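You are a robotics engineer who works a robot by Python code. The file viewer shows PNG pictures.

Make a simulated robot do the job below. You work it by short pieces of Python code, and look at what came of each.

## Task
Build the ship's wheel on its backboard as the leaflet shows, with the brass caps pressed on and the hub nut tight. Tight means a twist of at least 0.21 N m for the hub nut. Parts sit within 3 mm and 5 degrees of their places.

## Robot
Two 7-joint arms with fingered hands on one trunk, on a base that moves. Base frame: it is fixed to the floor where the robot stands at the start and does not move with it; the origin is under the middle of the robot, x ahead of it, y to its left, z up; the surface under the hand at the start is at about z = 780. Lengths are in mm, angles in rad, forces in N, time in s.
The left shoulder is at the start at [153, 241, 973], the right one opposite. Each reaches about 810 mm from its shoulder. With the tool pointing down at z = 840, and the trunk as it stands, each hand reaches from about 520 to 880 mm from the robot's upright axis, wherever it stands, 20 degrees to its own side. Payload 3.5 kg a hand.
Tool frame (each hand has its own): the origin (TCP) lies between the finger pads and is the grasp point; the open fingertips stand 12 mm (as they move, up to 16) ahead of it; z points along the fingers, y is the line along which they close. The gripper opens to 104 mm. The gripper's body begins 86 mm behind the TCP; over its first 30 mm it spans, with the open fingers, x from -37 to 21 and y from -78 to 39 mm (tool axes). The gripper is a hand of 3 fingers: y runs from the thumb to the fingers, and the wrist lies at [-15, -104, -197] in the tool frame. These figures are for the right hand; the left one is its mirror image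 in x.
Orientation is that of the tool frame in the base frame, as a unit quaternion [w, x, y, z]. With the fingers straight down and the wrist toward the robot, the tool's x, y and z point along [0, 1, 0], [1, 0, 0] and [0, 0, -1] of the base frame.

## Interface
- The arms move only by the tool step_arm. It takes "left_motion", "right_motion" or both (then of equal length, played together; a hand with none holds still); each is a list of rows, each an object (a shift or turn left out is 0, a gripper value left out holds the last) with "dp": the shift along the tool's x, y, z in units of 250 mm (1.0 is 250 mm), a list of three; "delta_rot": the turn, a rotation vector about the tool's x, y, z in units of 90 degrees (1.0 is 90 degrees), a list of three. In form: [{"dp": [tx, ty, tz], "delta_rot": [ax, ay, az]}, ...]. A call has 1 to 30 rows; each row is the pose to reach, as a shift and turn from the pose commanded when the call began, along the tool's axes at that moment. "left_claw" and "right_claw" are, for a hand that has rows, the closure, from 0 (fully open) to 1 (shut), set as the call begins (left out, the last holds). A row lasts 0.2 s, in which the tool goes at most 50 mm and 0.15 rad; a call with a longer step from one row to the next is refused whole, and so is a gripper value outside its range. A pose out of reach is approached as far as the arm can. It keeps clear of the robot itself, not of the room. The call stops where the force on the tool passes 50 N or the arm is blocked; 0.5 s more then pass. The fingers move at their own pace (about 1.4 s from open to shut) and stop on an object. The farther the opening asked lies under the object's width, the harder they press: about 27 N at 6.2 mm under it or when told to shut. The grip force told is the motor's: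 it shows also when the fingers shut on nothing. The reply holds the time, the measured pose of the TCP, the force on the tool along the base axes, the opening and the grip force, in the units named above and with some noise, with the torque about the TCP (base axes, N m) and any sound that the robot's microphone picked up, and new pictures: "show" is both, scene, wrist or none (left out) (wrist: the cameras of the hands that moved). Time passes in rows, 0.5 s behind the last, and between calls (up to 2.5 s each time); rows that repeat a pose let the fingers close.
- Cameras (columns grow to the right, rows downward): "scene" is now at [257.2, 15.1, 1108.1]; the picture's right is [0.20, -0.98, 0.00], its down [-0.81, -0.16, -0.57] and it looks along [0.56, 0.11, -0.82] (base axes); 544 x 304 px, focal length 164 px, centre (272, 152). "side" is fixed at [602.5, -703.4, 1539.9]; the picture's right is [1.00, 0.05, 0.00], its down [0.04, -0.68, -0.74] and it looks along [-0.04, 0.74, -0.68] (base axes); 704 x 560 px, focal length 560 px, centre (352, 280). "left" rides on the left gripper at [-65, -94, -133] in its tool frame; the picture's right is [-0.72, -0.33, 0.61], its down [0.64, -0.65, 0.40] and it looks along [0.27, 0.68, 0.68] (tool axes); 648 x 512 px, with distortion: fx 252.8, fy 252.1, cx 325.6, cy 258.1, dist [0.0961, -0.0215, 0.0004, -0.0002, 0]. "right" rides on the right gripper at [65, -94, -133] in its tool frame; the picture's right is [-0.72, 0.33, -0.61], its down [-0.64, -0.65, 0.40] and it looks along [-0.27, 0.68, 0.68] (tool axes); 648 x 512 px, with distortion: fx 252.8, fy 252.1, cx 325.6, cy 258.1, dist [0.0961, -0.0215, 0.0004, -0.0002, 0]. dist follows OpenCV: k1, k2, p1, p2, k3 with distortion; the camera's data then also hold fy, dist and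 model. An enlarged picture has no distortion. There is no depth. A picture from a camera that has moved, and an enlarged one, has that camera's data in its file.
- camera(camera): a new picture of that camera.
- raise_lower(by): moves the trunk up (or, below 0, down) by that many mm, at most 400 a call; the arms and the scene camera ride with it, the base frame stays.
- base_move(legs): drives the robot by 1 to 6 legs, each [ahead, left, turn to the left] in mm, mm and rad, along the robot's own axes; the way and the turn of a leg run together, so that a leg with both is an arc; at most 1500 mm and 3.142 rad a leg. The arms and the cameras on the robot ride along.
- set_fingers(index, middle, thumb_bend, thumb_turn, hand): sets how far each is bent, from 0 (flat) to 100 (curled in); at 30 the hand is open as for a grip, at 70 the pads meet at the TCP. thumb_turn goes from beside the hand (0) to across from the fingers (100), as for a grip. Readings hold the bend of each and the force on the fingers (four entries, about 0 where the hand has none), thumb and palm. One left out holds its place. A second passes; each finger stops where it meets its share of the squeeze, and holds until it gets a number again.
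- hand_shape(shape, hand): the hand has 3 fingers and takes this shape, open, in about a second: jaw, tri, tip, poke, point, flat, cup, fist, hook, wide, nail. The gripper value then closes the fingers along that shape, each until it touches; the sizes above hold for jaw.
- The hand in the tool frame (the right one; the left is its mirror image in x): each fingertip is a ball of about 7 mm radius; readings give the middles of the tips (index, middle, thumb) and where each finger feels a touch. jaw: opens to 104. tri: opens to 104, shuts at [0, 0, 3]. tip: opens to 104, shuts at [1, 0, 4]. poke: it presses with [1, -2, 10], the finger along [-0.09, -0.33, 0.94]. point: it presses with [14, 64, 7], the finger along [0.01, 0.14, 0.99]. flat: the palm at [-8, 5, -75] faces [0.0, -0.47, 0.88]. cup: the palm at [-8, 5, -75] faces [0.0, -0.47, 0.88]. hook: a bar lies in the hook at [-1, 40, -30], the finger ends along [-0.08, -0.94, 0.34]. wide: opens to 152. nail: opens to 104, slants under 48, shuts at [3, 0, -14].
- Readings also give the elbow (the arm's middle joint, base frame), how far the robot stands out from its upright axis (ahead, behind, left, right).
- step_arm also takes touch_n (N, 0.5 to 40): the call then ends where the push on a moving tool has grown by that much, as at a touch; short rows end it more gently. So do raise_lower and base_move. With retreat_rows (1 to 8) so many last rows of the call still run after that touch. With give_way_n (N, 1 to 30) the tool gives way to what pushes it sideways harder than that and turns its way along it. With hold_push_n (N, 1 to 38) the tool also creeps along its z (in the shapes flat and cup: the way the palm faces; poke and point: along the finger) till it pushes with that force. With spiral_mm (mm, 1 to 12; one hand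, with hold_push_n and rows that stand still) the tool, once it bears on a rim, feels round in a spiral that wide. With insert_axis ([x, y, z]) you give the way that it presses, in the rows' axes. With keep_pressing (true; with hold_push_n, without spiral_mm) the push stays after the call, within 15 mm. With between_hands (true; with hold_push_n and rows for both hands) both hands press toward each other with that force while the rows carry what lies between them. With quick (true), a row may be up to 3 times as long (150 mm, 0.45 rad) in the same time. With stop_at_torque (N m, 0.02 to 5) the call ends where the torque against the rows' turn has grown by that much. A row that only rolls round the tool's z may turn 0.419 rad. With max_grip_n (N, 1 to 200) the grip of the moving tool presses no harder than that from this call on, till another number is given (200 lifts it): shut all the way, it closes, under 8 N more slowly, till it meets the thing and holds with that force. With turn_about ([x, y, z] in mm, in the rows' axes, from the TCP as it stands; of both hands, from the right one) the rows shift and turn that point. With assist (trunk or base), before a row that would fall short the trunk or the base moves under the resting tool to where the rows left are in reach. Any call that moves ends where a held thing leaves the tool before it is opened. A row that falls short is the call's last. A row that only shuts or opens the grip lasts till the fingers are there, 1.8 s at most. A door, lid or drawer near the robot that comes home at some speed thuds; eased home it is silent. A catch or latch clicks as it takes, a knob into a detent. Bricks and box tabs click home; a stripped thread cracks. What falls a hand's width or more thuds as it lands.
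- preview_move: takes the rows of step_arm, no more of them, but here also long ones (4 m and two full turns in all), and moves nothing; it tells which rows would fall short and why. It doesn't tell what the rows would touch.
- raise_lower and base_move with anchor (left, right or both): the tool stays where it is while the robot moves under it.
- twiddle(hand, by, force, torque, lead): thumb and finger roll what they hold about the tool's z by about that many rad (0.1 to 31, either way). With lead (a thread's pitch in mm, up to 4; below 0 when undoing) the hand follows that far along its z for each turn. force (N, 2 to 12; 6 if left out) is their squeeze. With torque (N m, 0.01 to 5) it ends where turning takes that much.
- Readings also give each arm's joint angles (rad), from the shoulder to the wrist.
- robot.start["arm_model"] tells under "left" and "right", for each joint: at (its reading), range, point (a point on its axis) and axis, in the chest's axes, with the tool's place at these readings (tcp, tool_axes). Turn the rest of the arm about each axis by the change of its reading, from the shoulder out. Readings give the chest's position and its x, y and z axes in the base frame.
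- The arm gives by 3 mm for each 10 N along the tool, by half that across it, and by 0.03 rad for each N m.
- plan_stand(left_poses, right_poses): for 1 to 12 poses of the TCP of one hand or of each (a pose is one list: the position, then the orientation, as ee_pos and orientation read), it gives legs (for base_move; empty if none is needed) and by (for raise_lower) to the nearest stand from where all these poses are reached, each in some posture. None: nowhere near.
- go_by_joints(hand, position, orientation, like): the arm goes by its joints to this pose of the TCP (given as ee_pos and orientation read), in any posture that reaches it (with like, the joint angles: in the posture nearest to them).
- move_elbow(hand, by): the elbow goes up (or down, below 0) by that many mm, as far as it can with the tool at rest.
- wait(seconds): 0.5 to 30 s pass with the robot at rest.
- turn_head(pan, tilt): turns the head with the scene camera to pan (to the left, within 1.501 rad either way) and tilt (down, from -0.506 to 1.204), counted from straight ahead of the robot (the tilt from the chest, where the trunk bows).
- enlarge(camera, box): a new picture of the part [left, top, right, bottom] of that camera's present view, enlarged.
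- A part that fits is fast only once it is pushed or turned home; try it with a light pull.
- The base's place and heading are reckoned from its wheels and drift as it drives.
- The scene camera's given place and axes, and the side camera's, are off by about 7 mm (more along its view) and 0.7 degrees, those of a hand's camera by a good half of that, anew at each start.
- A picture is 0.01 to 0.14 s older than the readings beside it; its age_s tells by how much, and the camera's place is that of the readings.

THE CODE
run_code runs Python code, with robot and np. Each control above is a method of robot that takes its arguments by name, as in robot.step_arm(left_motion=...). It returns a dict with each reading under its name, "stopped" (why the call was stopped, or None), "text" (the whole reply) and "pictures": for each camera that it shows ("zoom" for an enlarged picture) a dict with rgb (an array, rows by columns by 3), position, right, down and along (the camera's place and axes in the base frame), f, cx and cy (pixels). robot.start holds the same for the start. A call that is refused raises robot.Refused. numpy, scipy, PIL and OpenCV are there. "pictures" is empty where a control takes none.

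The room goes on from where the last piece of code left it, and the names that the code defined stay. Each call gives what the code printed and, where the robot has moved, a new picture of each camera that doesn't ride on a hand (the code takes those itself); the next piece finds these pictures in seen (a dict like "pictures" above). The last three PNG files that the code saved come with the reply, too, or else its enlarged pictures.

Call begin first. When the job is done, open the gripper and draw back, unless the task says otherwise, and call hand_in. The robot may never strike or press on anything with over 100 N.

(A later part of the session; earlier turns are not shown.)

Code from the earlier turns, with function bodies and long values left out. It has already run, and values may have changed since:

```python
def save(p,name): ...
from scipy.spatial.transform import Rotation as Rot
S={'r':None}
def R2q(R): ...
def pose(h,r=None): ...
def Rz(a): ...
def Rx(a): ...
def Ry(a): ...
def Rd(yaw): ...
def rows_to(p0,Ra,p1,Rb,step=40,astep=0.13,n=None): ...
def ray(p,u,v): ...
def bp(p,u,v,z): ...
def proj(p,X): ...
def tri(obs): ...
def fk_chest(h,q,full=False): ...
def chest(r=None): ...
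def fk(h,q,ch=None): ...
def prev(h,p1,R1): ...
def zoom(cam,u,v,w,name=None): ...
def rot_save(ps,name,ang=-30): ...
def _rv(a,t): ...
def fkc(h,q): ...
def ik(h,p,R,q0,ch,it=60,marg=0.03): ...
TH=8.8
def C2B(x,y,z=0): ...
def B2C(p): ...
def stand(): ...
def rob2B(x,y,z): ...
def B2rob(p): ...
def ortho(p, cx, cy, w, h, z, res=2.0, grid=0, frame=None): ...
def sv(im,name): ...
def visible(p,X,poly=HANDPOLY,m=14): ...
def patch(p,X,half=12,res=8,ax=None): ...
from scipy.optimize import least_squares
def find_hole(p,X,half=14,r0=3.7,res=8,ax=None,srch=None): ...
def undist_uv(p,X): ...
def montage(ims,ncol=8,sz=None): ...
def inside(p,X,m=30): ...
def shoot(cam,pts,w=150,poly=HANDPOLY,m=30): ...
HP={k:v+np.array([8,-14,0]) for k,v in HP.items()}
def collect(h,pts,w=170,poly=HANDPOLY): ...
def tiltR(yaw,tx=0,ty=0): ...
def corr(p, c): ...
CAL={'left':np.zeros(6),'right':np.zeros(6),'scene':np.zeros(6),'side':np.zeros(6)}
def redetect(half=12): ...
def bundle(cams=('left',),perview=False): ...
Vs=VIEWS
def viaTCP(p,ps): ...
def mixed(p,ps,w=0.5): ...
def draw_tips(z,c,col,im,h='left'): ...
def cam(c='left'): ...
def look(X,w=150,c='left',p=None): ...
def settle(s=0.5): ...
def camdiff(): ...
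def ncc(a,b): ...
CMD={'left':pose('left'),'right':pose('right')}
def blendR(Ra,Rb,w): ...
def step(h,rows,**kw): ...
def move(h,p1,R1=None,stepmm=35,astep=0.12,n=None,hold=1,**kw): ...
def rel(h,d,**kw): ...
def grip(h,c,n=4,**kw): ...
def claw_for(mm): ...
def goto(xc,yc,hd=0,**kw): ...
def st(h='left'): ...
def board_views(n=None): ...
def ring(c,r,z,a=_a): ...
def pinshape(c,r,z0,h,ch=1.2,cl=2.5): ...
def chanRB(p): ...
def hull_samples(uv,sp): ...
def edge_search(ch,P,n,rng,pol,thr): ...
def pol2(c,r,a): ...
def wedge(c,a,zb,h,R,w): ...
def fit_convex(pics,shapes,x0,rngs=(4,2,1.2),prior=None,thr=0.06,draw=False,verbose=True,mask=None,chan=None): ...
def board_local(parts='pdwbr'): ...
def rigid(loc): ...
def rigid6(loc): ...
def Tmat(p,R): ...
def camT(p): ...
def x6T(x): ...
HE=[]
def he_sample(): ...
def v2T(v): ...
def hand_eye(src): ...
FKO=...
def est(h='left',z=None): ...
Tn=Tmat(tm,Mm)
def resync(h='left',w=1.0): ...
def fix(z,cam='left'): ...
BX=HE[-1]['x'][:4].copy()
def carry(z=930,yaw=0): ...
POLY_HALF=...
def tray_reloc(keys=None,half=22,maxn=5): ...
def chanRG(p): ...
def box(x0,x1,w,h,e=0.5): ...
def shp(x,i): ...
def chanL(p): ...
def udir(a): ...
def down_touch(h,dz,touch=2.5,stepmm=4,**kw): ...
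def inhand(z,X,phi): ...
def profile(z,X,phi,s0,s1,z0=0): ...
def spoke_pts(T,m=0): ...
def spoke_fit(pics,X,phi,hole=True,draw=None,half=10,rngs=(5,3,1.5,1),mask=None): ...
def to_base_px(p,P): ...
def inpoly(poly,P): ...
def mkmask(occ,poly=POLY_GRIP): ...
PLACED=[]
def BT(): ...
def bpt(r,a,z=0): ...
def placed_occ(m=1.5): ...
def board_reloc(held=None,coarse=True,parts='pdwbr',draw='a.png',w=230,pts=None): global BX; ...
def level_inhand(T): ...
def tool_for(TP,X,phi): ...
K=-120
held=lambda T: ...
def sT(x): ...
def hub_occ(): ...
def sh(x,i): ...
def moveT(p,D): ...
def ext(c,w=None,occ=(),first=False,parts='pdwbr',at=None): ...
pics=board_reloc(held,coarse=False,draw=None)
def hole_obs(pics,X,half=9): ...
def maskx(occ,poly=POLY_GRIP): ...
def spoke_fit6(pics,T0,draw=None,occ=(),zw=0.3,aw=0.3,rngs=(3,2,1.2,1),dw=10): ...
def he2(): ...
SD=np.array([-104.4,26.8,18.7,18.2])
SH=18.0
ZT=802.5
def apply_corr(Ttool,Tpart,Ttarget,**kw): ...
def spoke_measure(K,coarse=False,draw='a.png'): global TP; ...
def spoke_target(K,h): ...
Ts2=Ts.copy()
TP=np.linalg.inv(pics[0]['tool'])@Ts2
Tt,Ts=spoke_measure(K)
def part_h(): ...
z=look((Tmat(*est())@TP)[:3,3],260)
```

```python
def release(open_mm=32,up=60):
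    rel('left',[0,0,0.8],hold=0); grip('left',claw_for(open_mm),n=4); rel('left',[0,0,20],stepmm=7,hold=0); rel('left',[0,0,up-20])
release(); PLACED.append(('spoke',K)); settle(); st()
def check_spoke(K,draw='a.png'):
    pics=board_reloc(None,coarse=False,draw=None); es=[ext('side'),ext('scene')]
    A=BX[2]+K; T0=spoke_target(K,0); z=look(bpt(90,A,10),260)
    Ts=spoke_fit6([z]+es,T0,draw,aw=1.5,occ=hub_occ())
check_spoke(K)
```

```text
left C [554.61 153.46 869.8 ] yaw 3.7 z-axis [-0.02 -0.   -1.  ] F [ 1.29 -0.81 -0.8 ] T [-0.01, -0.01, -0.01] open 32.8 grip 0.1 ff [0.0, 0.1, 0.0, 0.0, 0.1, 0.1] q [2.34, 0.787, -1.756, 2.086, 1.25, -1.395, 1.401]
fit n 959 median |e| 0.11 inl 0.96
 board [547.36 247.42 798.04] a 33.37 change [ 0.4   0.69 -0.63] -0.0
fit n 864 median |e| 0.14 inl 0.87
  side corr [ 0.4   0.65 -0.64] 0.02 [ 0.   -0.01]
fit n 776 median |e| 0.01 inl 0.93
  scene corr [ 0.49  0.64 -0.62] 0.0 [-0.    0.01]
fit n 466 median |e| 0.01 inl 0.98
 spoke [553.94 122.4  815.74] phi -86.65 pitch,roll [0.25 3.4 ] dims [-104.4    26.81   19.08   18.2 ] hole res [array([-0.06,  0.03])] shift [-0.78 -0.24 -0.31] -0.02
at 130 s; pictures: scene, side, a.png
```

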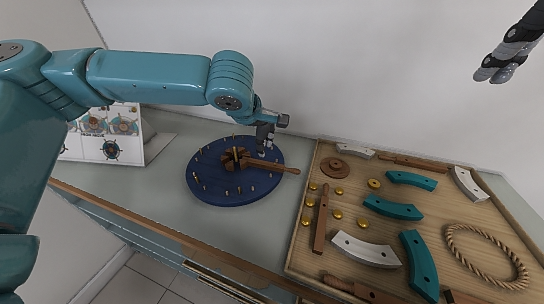

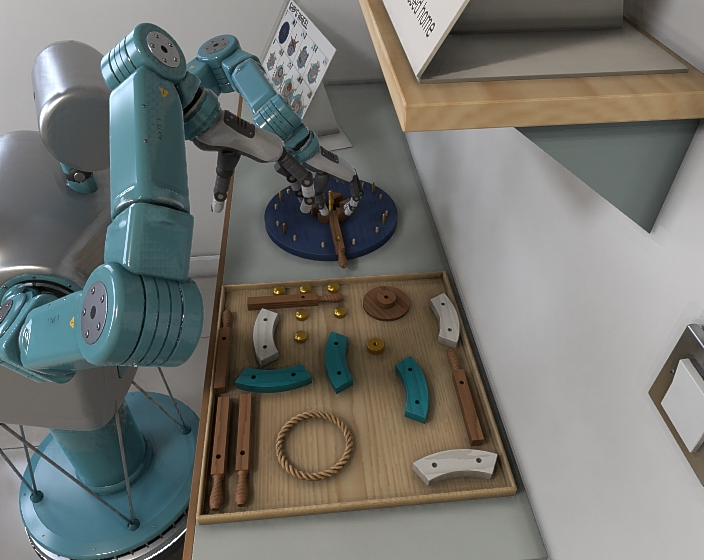

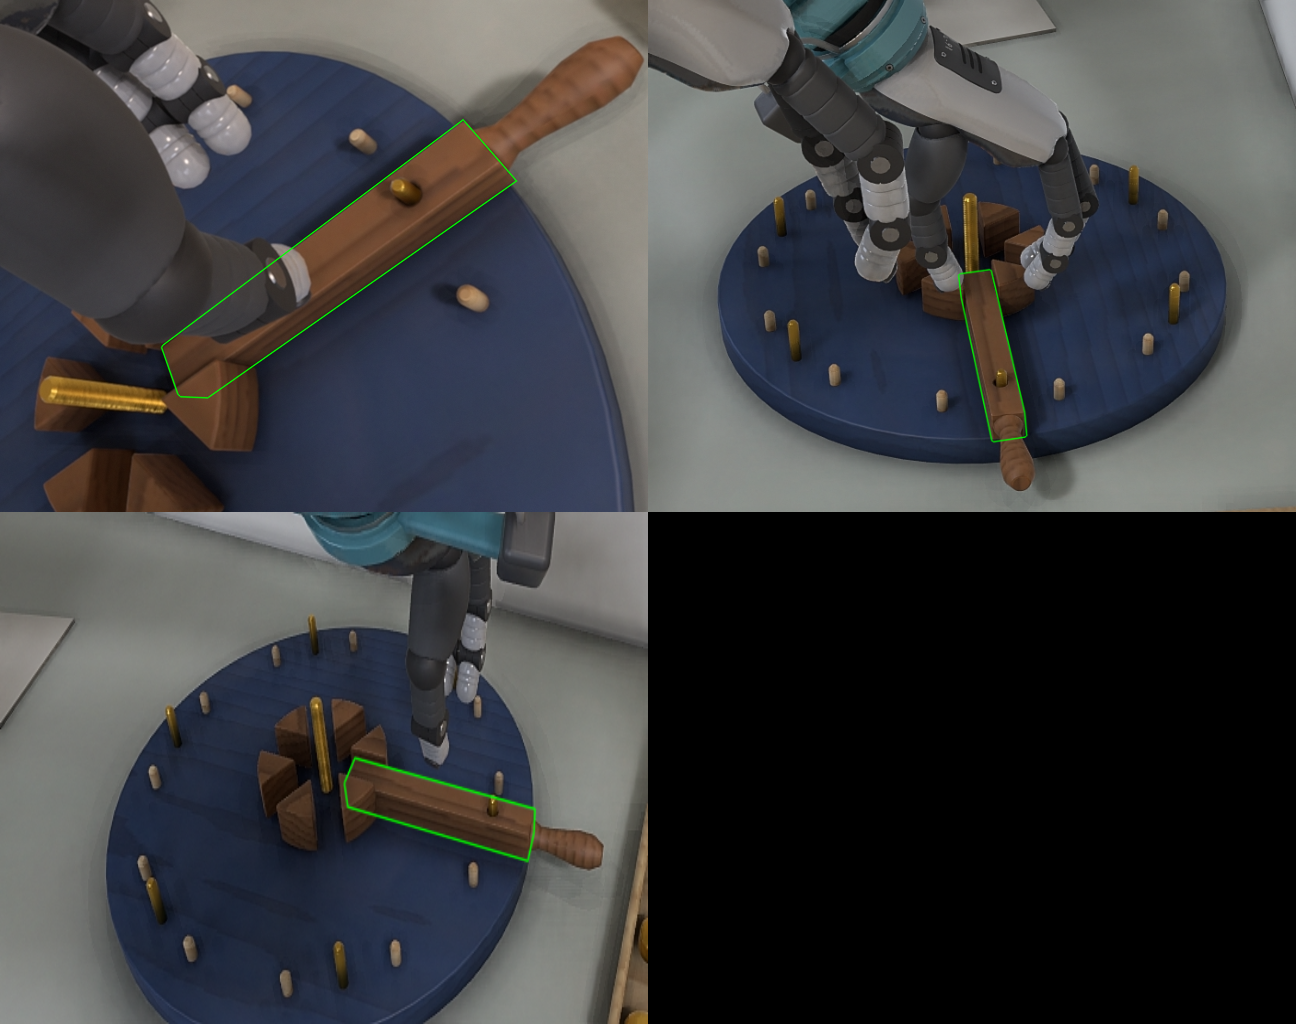

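```python
del HP['S5']
for k in HP: HP[k][2]=ZT
def tray_reloc(keys=None,half=22,maxn=4):
    p=cam(); ks=[k for k in (keys or HP) if visible(p,HP[k],POLY_HALF,30)]
    ks=sorted(ks,key=lambda k:np.linalg.norm(HP[k]-p['position']))[:maxn]; A=[];D={}
    for k in ks:
        z=look(HP[k],130,p=p); d=find_hole(z,HP[k],half=half); D[k]=(z,d)
        if d['score']>0.1 and 3.2<d['r']<4.4 and d['rms']<0.3: A.append(k)
        print(' ',k,B2C(d['X']-HP[k])[:2],round(d['r'],2),round(d['score'],2),round(d['rms'],2))
    if not A: print('NO HOLES'); return
    c=np.mean([HP[k] for k in A],0)
    def f(x):
        o=[]
        for k in A: o+=list((c+Rz(x[2])@(HP[k]-c)+[x[0],x[1],0]-D[k][1]['X'])[:2])
        return np.r_[o,x[2]*0.8]
    s=least_squares(f,np.zeros(3),loss='soft_l1',f_scale=0.5); x=s.x
    print('reloc',B2C([x[0],x[1],0]),'turn',round(x[2],2),'res',np.abs(s.fun).max().round(2))
    for Dd in (HP,OTH):
        for k in Dd: Dd[k]=c+Rz(x[2])@(Dd[k]-c)+[x[0],x[1],0]
OTH={}
carry(910); goto(-60,-190)
X=HP['S1']; r=move('left',X-24*udir(TH)+[0,0,70],tiltR(-90)); settle(); st()
tray_reloc()
z=look(HP['S1']-24*udir(TH),250)
X,phi=spoke_fit([z],HP['S1'],TH,draw='a.png')
c=B2C(X); sv(ortho(z,c[0]-20,c[1],140,160,798,5,10),'b.png')
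```

```text
OFF by [ 3.95  0.66 -0.4 ] 0.4 deg
-1.995, 1.339]
right_elbow: [390.2, -343.6, 1153.3]
left joints allow a turn about the tool's z of: [4.189, -2.269]
trunk travel left (down, up): [-85.0, 670.0]
robot x, y, heading: [-20.0, -21.0, 0.153]
stands out: [531.0, 240.0, 522.0, 455.0]
chest position: [111.6, 0.2, 987.5]
chest axes: [[0.9208, 0.1422, -0.3633], [-0.1526, 0.9883, 0.0], [0.359, 0.0554, 0.9317]]
head pan, tilt: [0.351, 0.698]
stand C [ -59.58 -189.41] 0.02
left C [450.   -26.15 871.9 ] yaw -90.0 z-axis [ 0.  0. -1.] F [-0.52 -0.12  0.3 ] T [0.0, 0.01, -0.01] open 32.8 grip 0.1 ff [0.1, 0.0, 0.0, 0.0, 0.1, 0.0] q [2.171, 0.965, -1.534, 1.901, 2.142, -1.21, -0.656]
  W3a [-1.5  -0.94] 4.02 0.98 0.11
  S2 [-1.23 -1.02] 3.9 1.44 0.07
  W3b [-1.69 -0.6 ] 3.97 1.19 0.12
  T3b [-1.61 -0.96] 4.1 1.26 0.12
reloc [-1.52 -0.89  0.  ] turn -0.01 res 0.3
fit n 154 median |e| 0.01 inl 0.99
spoke [474.21 -29.22 802.5 ] phi -0.23 w 18.3 hole-outline None
at 137 s; pictures: scene, side, a.png, b.png
```

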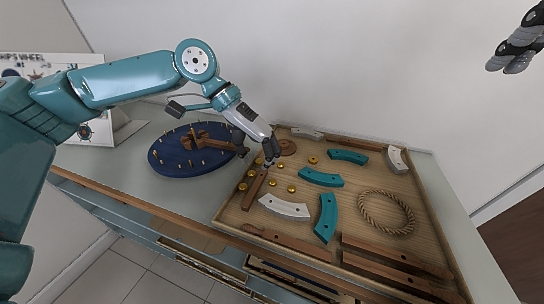

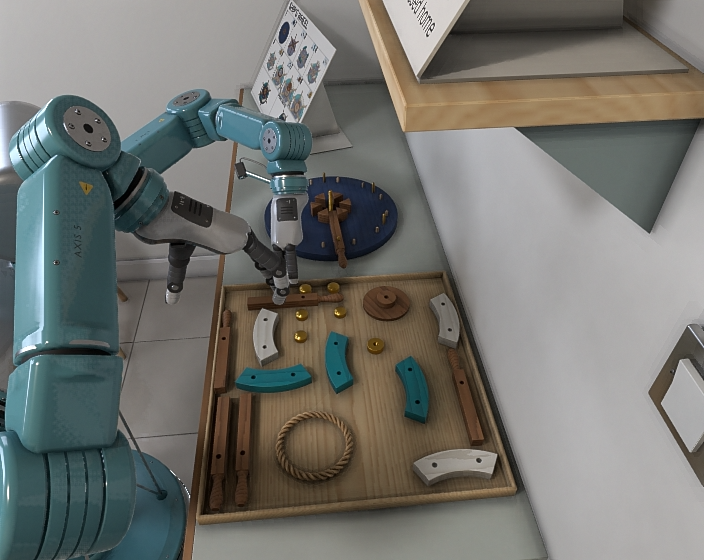

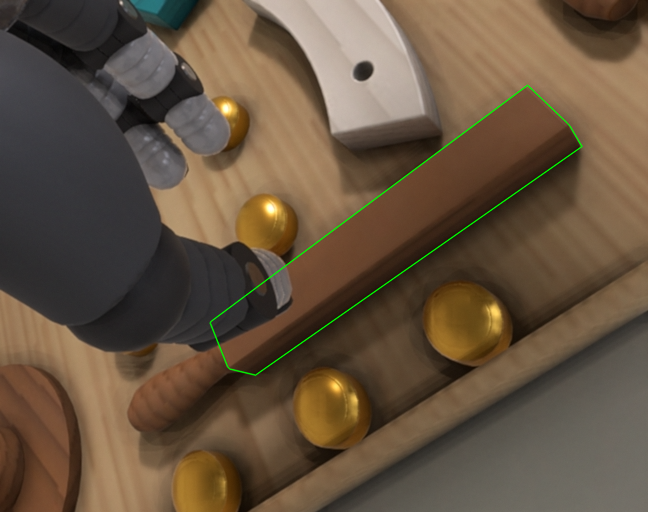

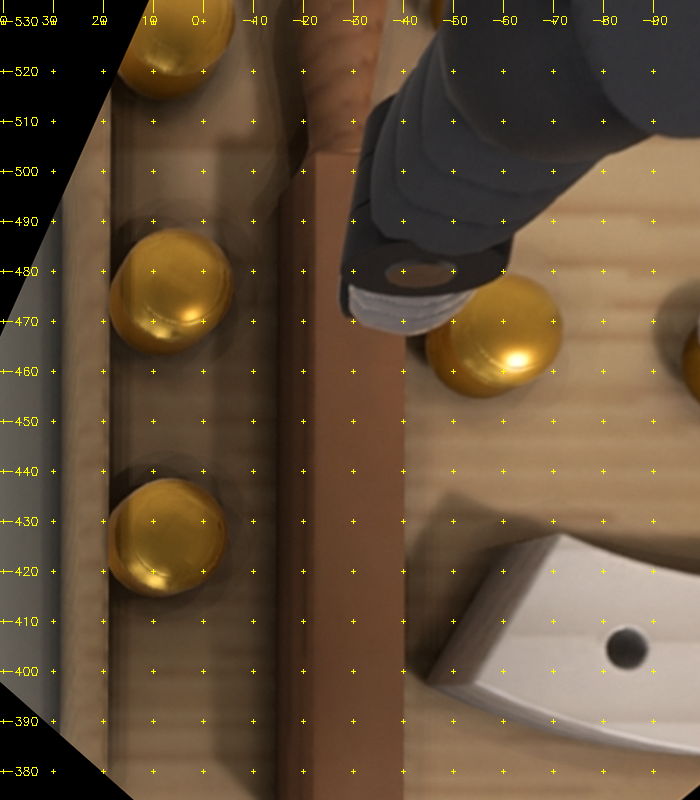

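```python
ZG=800.0
def spoke_pick(key,X,phi,psi,inw=30,open_mm=32,shift=0.0):
    global TP
    R=Rd(psi); G=X-inw*udir(phi)+R[:,1]*(1.0+shift); G[2]=822
    if abs(S['r']['left_opening']-open_mm)>2: grip('left',claw_for(open_mm),n=4)
    move('left',G,R,hold=2)
    r=down_touch('left',822-ZG,touch=2.5); st()
    if r['stopped'] and est()[0][2]>ZG+2: print('touched early',r.get('left_touch')); return False
    T=Tmat(*est())
    grip('left',1.0,n=4,max_grip_n=16); settle(); st(); print(S['r']['left_fingertips'],S['r'].get('left_touch'))
    L=np.linalg.inv(T)@Tmat(X,Rz(phi)); sgn=np.sign(L[0,0])
    TP=Tmat([L[0,3],-1.5,-5.0],np.diag([sgn,-sgn,-1.])); print('TP',TP[:3,3],sgn)
    rel('left',[0,0,24],stepmm=8,hold=0); rel('left',[0,0,60]); st(); HP.pop(key,None)
    return True
ok=spoke_pick('S1',X,phi,phi-90,inw=34,open_mm=26)
save(look(est()[0],330),'a.png')
```

```text
left C [439.14 -30.24 799.4 ] yaw -90.4 z-axis [ 0.  0. -1.] F [-0.14 -0.28 -0.2 ] T [-0.01, 0.01, 0.0] open 24.8 grip 0.1 ff [0.1, 0.0, 0.1, 0.1, 0.2, 0.1] q [2.019, 1.009, -1.58, 1.997, 2.011, -1.075, -0.684]
left C [439.14 -30.24 799.4 ] yaw -90.4 z-axis [ 0.  0. -1.] F [ 0.6   0.62 -0.1 ] T [-0.02, 0.0, -0.02] open 14.8 grip 16.2 ff [9.7, 4.9, 0.1, 0.0, 14.7, 0.1] q [2.018, 1.009, -1.58, 1.997, 2.011, -1.073, -0.684]
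[[-7.3, 13.1, 4.3], [10.8, 14.2, 2.7], [0.0, -14.3, 1.8]] [[-7.6, 9.0, 5.0], [12.9, 9.3, 2.9], [0.5, -9.0, 2.5]]
TP [35.6 -1.5 -5. ] 1.0
left C [439.69 -29.31 884.3 ] yaw -90.4 z-axis [ 0.  0. -1.] F [-0.66  0.3  -0.2 ] T [0.03, 0.0, 0.03] open 14.8 grip 16.0 ff [9.7, 4.7, 0.0, 0.0, 14.6, 0.0] q [2.196, 0.976, -1.517, 1.932, 2.157, -1.225, -0.627]
at 145 s; pictures: scene, side, a.png
```

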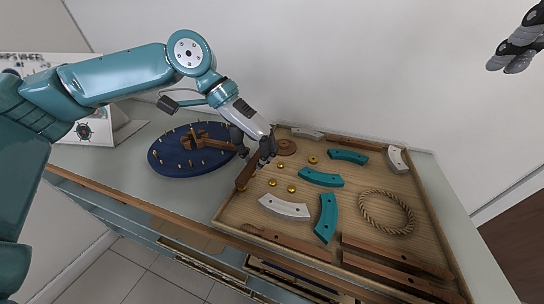

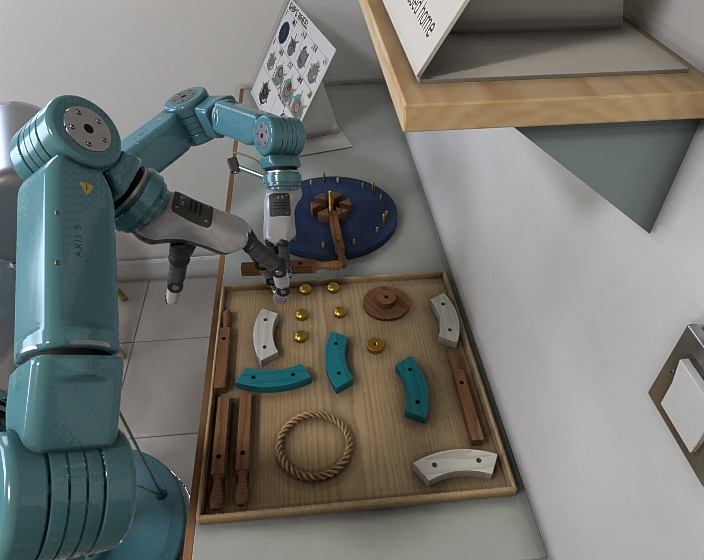

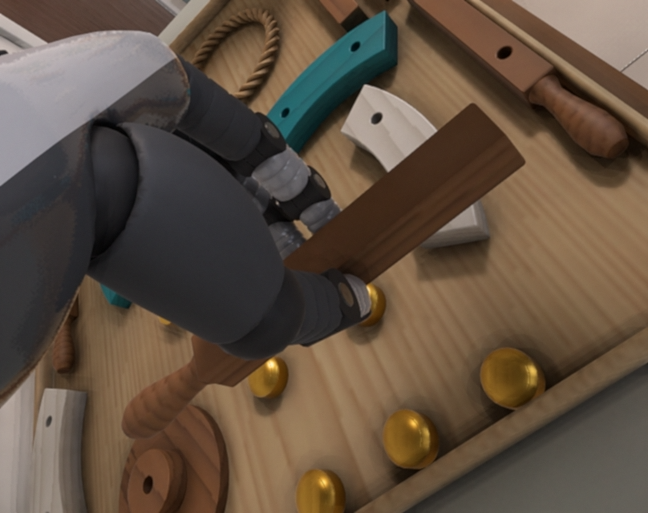

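```python
o,th=stand(); resync('right')
print(prev('right',rob2B(330,-380,1000),Rd(th-35)))
```

```text
right hand would fall short: row 5, 6, 7, 8 (row 5: joint 1, 6 at its end (1 is at the shoulder); short by 10.0 mm and 0.017 rad; another posture of the arm reaches the last pose; with assist the robot looks for a place from which the rows are in reach)
right fingertips at the last pose, as now bent (base frame): [[410.0, -539.0, 997.0], [403.0, -555.0, 996.0], [302.0, -493.0, 998.0]]
at 145 s; pictures: scene, side
```

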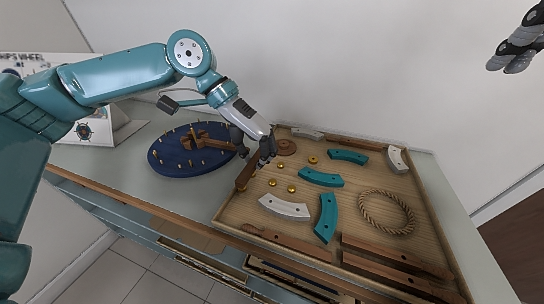

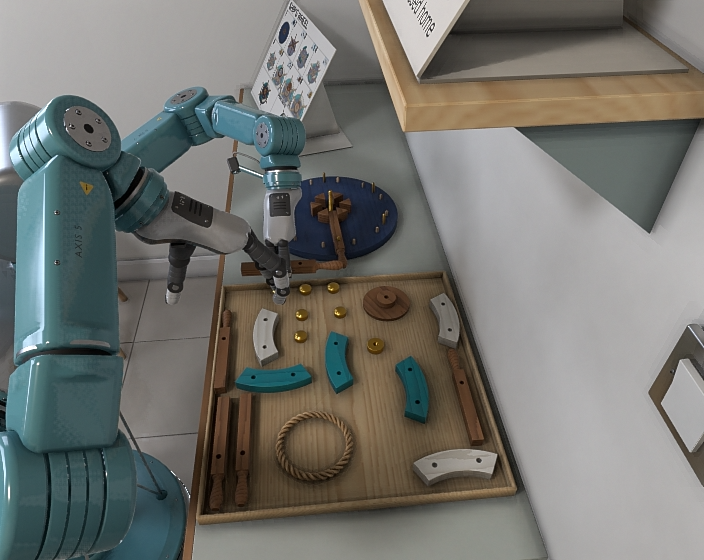

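```python
for (x,y,z,yaw) in [(380,-400,950,-30),(330,-480,950,-40),(300,-520,930,-50),(380,-350,920,0)]:
    print((x,y,z,yaw),prev('right',rob2B(x,y,z),Rd(th+yaw)).split('\n')[0])
```

```text
(380, -400, 950, -30) every row is in reach
(330, -480, 950, -40) right hand would fall short: row 6, 7, 8, 9, 10 (row 6: joint 1, 6 at its end (1 is at the shoulder); short by 19.0 mm and 0.035 rad; another posture of the arm reaches the last pose; with assist the robot looks for a place from which the rows are in reach)
(300, -520, 930, -50) right hand would fall short: row 6, 7, 8, 9, 10, 11, 12 (row 6: joint 1, 6 at its end (1 is at the shoulder); short by 23.0 mm and 0.052 rad; another posture of the arm reaches the last pose; with assist the robot looks for a place from which the rows are in reach)
(380, -350, 920, 0) right hand would fall short: row 8 (row 8: joint 4 at its end (1 is at the shoulder); short by 36.0 mm and 0.0 rad; the last pose is in reach with the trunk moved by -50.0 mm; with assist the robot looks for a place from which the rows are in reach)
at 145 s; pictures: scene, side
```

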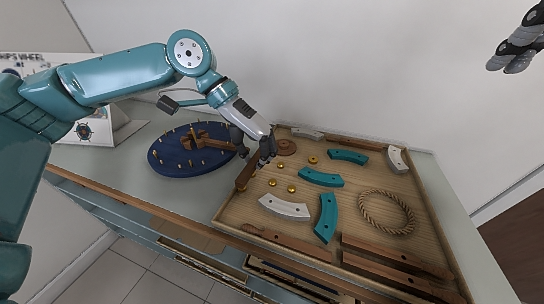

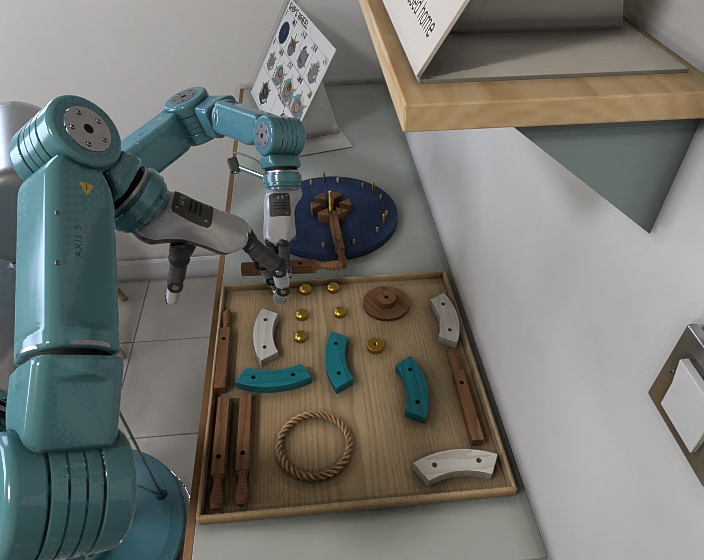

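```python
move('right',rob2B(380,-400,950),Rd(th-30))
def spoke_fit6(pics,T0,draw=None,occ=(),zw=0.3,aw=0.3,rngs=(4,3,2,1.2,1),dw=10):
    X=T0[:3,3]; phi=np.degrees(np.arctan2(T0[1,0],T0[0,0])); H=hole_obs(pics,X,10)
    def sh(x,i):
        T=sT(x); return [(box(*x[6:10],0.6)@T[:3,:3].T+T[:3,3],-1,1.0)]
    x0=np.r_[X[:2],phi,X[2],0,0,SD]
    def pr(y):
        o=[(y[3]-x0[3])*zw,y[4]*aw,*([y[5]*0.5]*30),*((y[6:]-SD)*dw)]
        for z,uv in H: o+=list((bp(z,*uv,y[3])[:2]-y[:2])*1.0)*12
        return np.array(o)
    hm=box(29,80,18,18,0.1)@T0[:3,:3].T+T0[:3,3]
    x,ims=fit_convex(pics,sh,x0,rngs=rngs,chan=chanL,thr=0.03,draw=True,prior=pr,mask=maskx([hm]+list(occ)))
    print(' spoke',B2C([x[0],x[1],x[3]]),'phi',round(x[2]-TH,2),'pitch,roll',x[4:6],'dims',x[6:],'hole res',[(bp(z,*uv,x[3])[:2]-x[:2]) for z,uv in H],'shift',B2C([*(x-x0)[:2],(x-x0)[3]]),round(x[2]-x0[2],2))
    if draw: sv(montage(ims,2),draw)
    return sT(x)
def spoke_to_board(K,standC):
    o,th=stand(); pt,Rt=tool_for(TP,bpt(125,BX[2]+K,SH+70),BX[2]+K)
    move('left',rob2B(500,170,905),Rz(th-TH)@Rt)
    goto(*standC)
    move('left',pt+[0,0,10],Rt); settle(); st(); print('elbow C',B2C(S['r']['left_elbow']))
    board_reloc(held,draw=None)
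    move('left',*tool_for(TP,bpt(125,BX[2]+K,SH+36),BX[2]+K)); settle()
    return spoke_measure(K)
K=0
Tt,Ts=spoke_to_board(K,(-10,70))
```

```text
stand C [-6.39 73.75] 0.37
left C [622.23 292.86 888.7 ] yaw -56.6 z-axis [ 0. -0. -1.] F [ 0.26  0.36 -0.8 ] T [0.0, 0.01, -0.01] open 14.2 grip 15.8 ff [10.0, 5.0, 0.0, 0.1, 15.0, 0.0] q [2.176, 0.909, -1.564, 1.553, 1.932, -1.152, -0.356]
elbow C [ 344.69  531.63 1029.4 ]
 coarse shift [0.9  1.96 0.29] 0.01
fit n 894 median |e| 0.13 inl 0.96
 board [548.24 249.32 798.58] a 33.41 change [-0.03 -0.06  0.25] 0.02
fit n 765 median |e| 0.12 inl 0.97
 board [547.53 249.4  798.72] a 33.39 change [-0.7   0.09  0.13] -0.02
fit n 987 median |e| 0.13 inl 0.90
  side corr [0.18 2.06 0.68] 0.03 [-0.04 -0.03]
fit n 767 median |e| 0.01 inl 0.95
  scene corr [-1.14 -0.88  0.2 ] -0.04 [0.02 0.04]
fit n 440 median |e| 0.04 inl 0.93
 spoke [649.82 314.69 852.87] phi 34.22 pitch,roll [0.61 0.02] dims [-103.51   26.8    17.93   19.04] hole res [array([ 0.04, -0.09])] shift [-1.54 -0.95  1.52] 0.84
 hole bottom (radial,lateral,height) [-3.86 -1.79 36.16] inner end [-107.84   -3.3    37.27] TP [33.78 -1.54 -6.51]
at 156 s; pictures: scene, side, a.png
```

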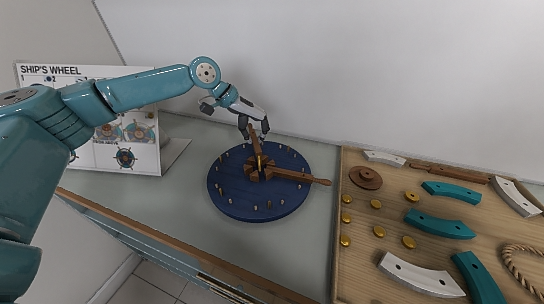

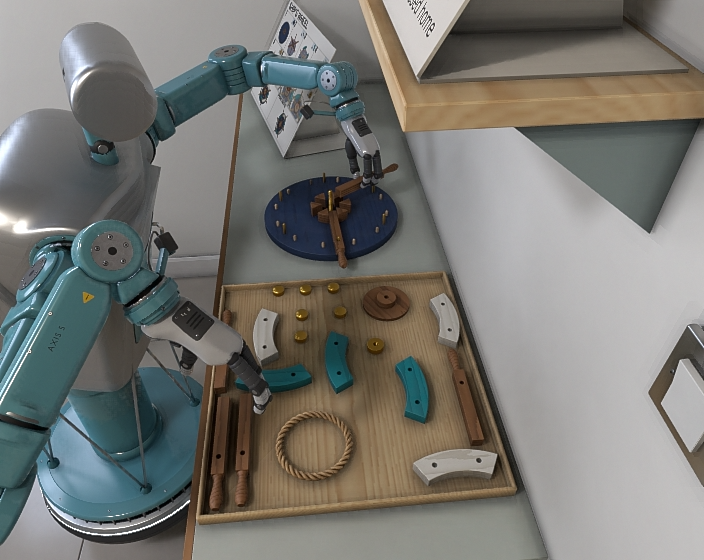

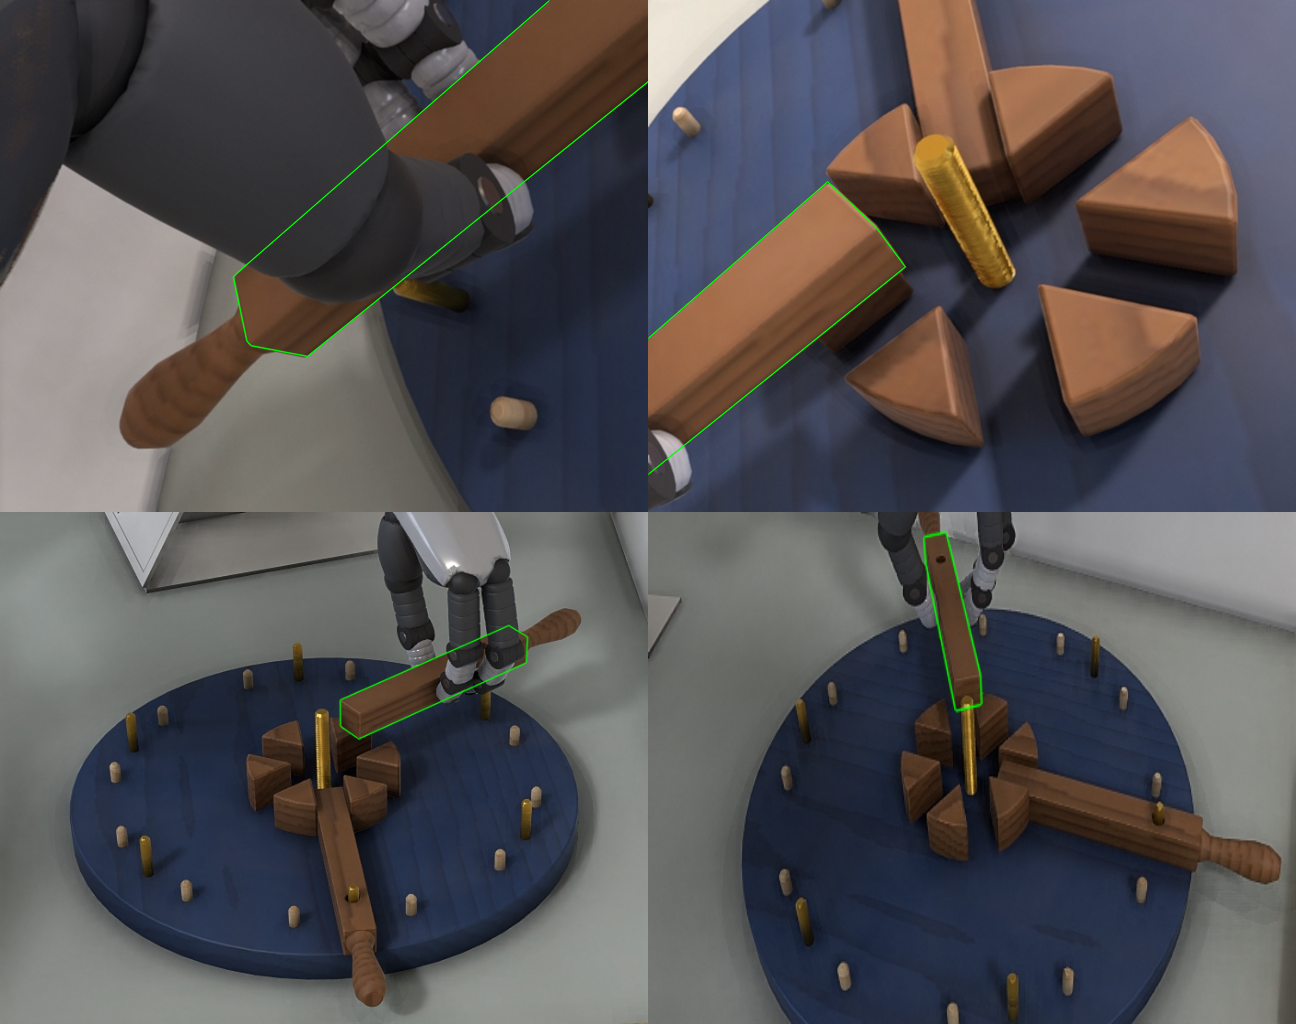

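```python
RW=[0.5]
def spoke_fit6(pics,T0,draw=None,occ=(),zw=0.3,aw=0.3,rngs=(4,3,2,1.2,1),dw=10):
    X=T0[:3,3]; phi=np.degrees(np.arctan2(T0[1,0],T0[0,0])); H=hole_obs(pics,X,10); LAST['pics']=pics; LAST['T0']=T0
    def sh(x,i):
        T=sT(x); return [(box(*x[6:10],0.6)@T[:3,:3].T+T[:3,3],-1,1.0)]
    x0=np.r_[X[:2],phi,X[2],0,0,SD]
    def pr(y):
        o=[(y[3]-x0[3])*zw,y[4]*aw,*([y[5]*RW[0]]*30),*list((y[6:]-SD)*dw/5)*25]
        for z,uv in H: o+=list((bp(z,*uv,y[3])[:2]-y[:2])*1.0)*12
        return np.array(o)
    hm=box(29,80,18,18,0.1)@T0[:3,:3].T+T0[:3,3]
    x,ims=fit_convex(pics,sh,x0,rngs=rngs,chan=chanL,thr=0.03,draw=True,prior=pr,mask=maskx([hm]+list(occ)))
    print(' spoke',B2C([x[0],x[1],x[3]]),'phi',round(x[2]-TH,2),'pitch,roll',x[4:6],'dims',x[6:],'hole res',[(bp(z,*uv,x[3])[:2]-x[:2]) for z,uv in H],'shift',B2C([*(x-x0)[:2],(x-x0)[3]]),round(x[2]-x0[2],2))
    if draw: sv(montage(ims,2),draw)
    return sT(x)
LAST={}
r=apply_corr(Tt,Ts,spoke_target(K,29.5),hold=2); settle()
Tt,Ts=spoke_measure(K)
RW[0]=0.005; T2=spoke_fit6(LAST['pics'],Ts,'b.png',dw=10); T2=spoke_fit6(LAST['pics'],Ts,None,dw=0.01);RW[0]=0.5
```

```text
fit n 834 median |e| 0.12 inl 0.98
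 board [548.01 250.25 799.04] a 33.4 change [0.47 0.85 0.32] 0.0
fit n 973 median |e| 0.13 inl 0.90
  side corr [0.47 0.9  0.26] -0.0 [-0.01 -0.01]
fit n 747 median |e| 0.01 inl 0.96
  scene corr [0.51 0.9  0.3 ] 0.0 [0.01 0.  ]
fit n 432 median |e| 0.04 inl 0.88
 spoke [653.14 319.67 846.25] phi 33.24 pitch,roll [-0.06 -0.05] dims [-104.39   26.8    18.68   18.2 ] hole res [array([-0.  , -0.04])] shift [ 0.43  0.32 -0.45] 0.03
 hole bottom (radial,lateral,height) [ 1.    0.08 29.21] inner end [-103.      0.36   29.1 ] TP [34.31 -1.59 -6.06]
fit n 432 median |e| 0.04 inl 0.89
 spoke [653.07 319.78 846.25] phi 33.17 pitch,roll [-0.07 -1.41] dims [-104.39   26.8    18.7    18.21] hole res [array([ 0.03, -0.16])] shift [-0.07  0.11 -0.  ] -0.07
fit n 437 median |e| 0.04 inl 0.91
 spoke [652.38 319.22 846.78] phi 33.23 pitch,roll [-0.13 -0.28] dims [-103.21   27.35   17.96   19.15] hole res [array([-0.02,  0.03])] shift [-0.76 -0.46  0.52] -0.01
at 157 s; pictures: scene, side, a.png, b.png
```

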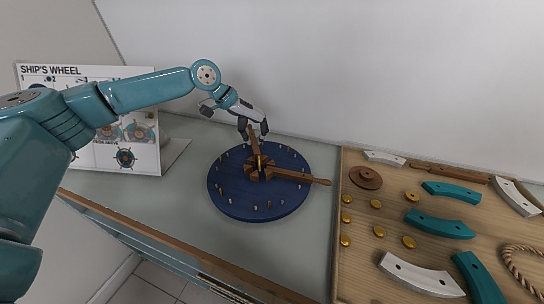

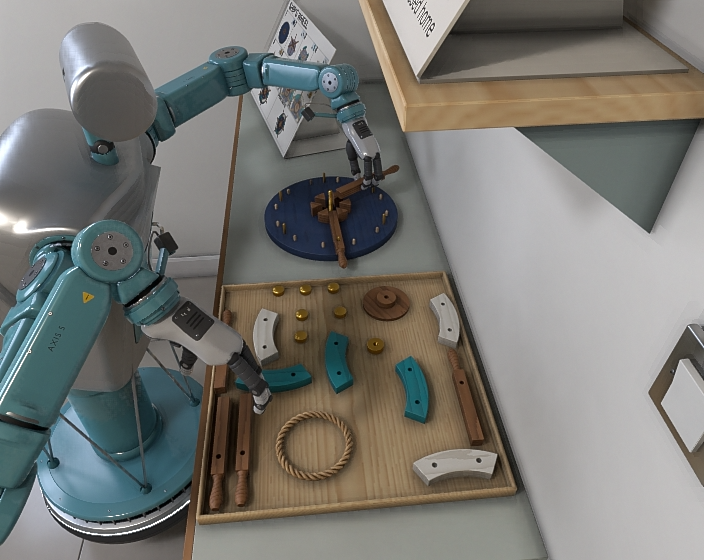

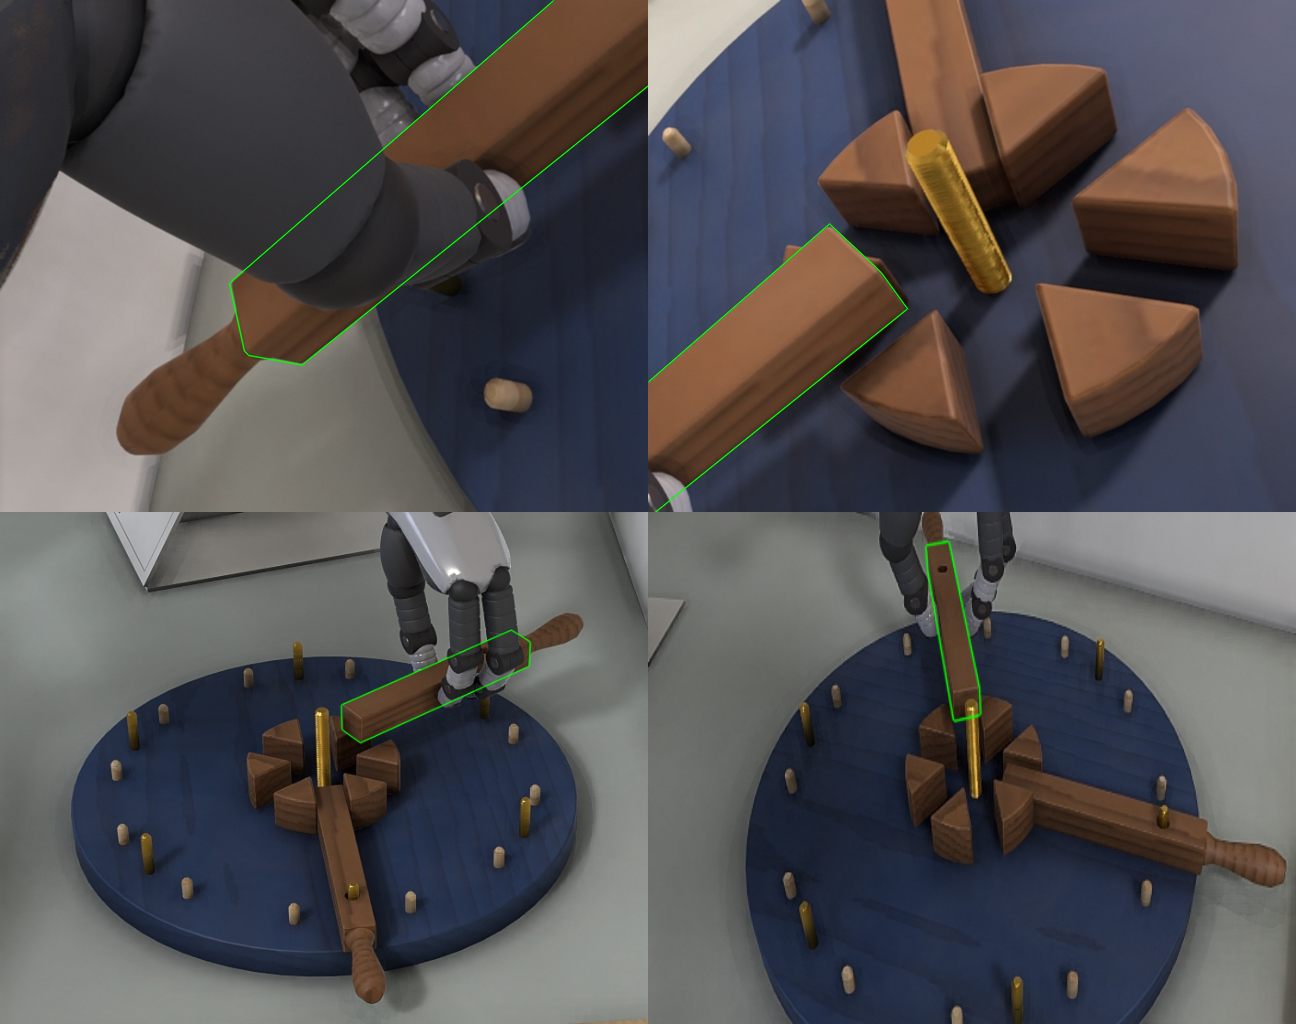

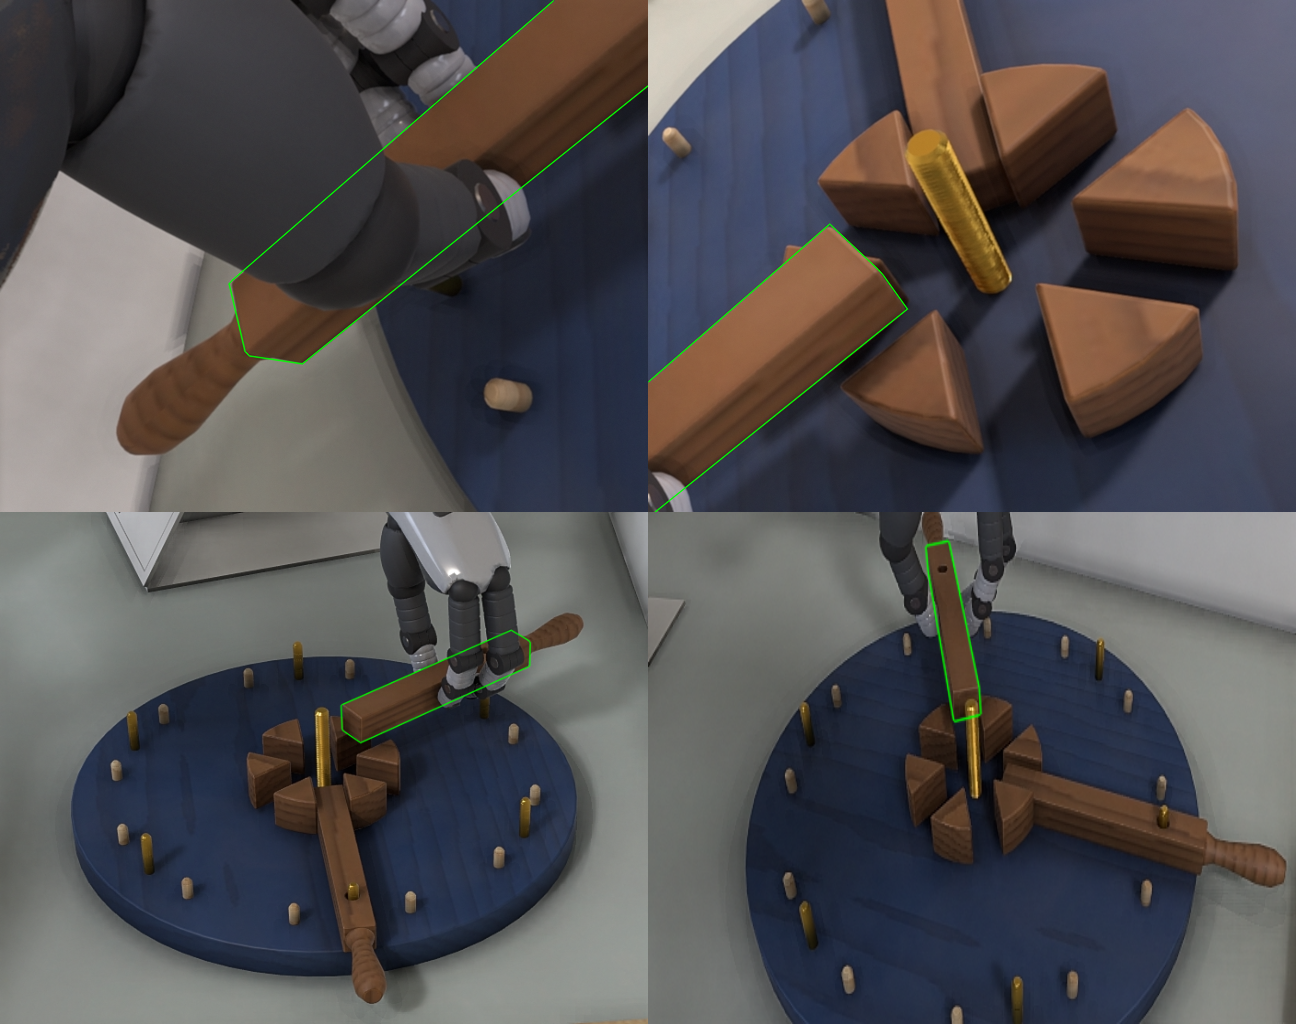

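```python
SD=np.array([-103.9,27,18.3,18.6])
move('left',CMD['left'][0]-0.5*udir(BX[2]+K),hold=1)
def insert(depth=33,touch=4):
    r=down_touch('left',depth,touch=touch,stepmm=2); st(); h=part_h(); print('bottom above board',h); return h
h=insert()
if h<1.5:
    release(); PLACED.append(('spoke',K)); settle(); save(look(bpt(80,BX[2]+K,10),300),'a.png')
else: save(look(est()[0],300),'a.png')
```

```text
STOPPED: stopped in row 7 (left hand): the force on the tool changed by as much as was asked; the commanded pose now lies on the row's line, as far along as the tool got
left C [624.64 298.65 831.5 ] yaw -57.6 z-axis [ 0.    0.01 -1.  ] F [-0.86 -0.98  1.  ] T [-0.01, 0.02, 0.01] open 14.3 grip 16.0 ff [10.0, 5.1, 0.1, 0.1, 15.1, 0.1] q [2.053, 0.935, -1.592, 1.581, 1.878, -1.042, -0.417]
bottom above board 20.776755677603774
at 160 s; pictures: scene, side, a.png
```

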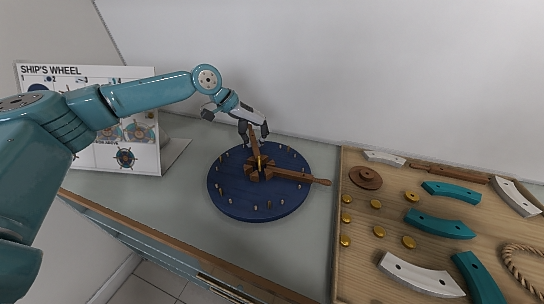

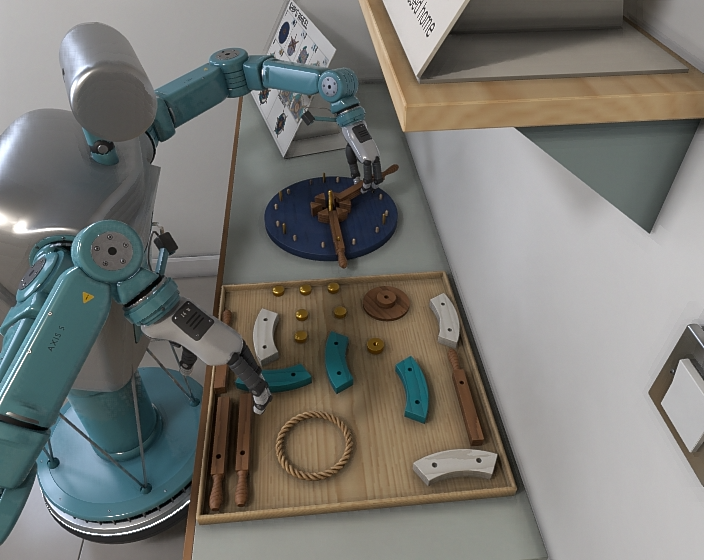

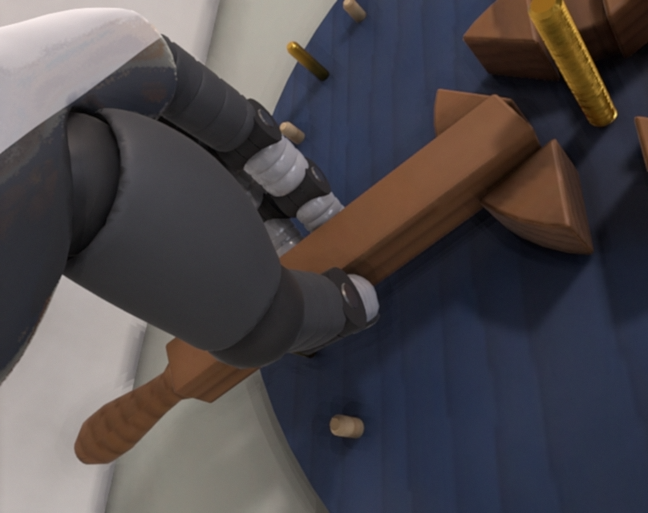

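```python
settle(); st(); Tt,Ts=spoke_measure(K)
```

```text
left C [624.64 298.65 831.5 ] yaw -57.6 z-axis [ 0.    0.01 -1.  ] F [-1.09  0.17  0.6 ] T [0.04, -0.01, -0.04] open 14.3 grip 16.3 ff [10.0, 5.1, 0.1, 0.0, 15.2, 0.0] q [2.053, 0.935, -1.592, 1.581, 1.878, -1.042, -0.417]
fit n 817 median |e| 0.13 inl 0.97
 board [548.36 250.43 799.13] a 33.47 change [0.35 0.18 0.09] 0.07
fit n 951 median |e| 0.14 inl 0.90
  side corr [0.35 0.18 0.09] 0.07 [0.01 0.  ]
fit n 729 median |e| 0.01 inl 0.94
  scene corr [0.4  0.16 0.04] 0.07 [-0.  0.]
fit n 360 median |e| 0.06 inl 0.86
 spoke [651.21 318.14 841.64] phi 33.48 pitch,roll [-5.83 -0.06] dims [-103.9    27.     18.31   18.62] hole res [array([-0.04,  0.08])] shift [-1.41 -0.74  3.81] 0.16
 hole bottom (radial,lateral,height) [-0.02 -0.25 24.6 ] inner end [-103.49   -0.28   14.03] TP [32.76 -1.73 -9.88]
at 160 s; pictures: scene, side, a.png
```

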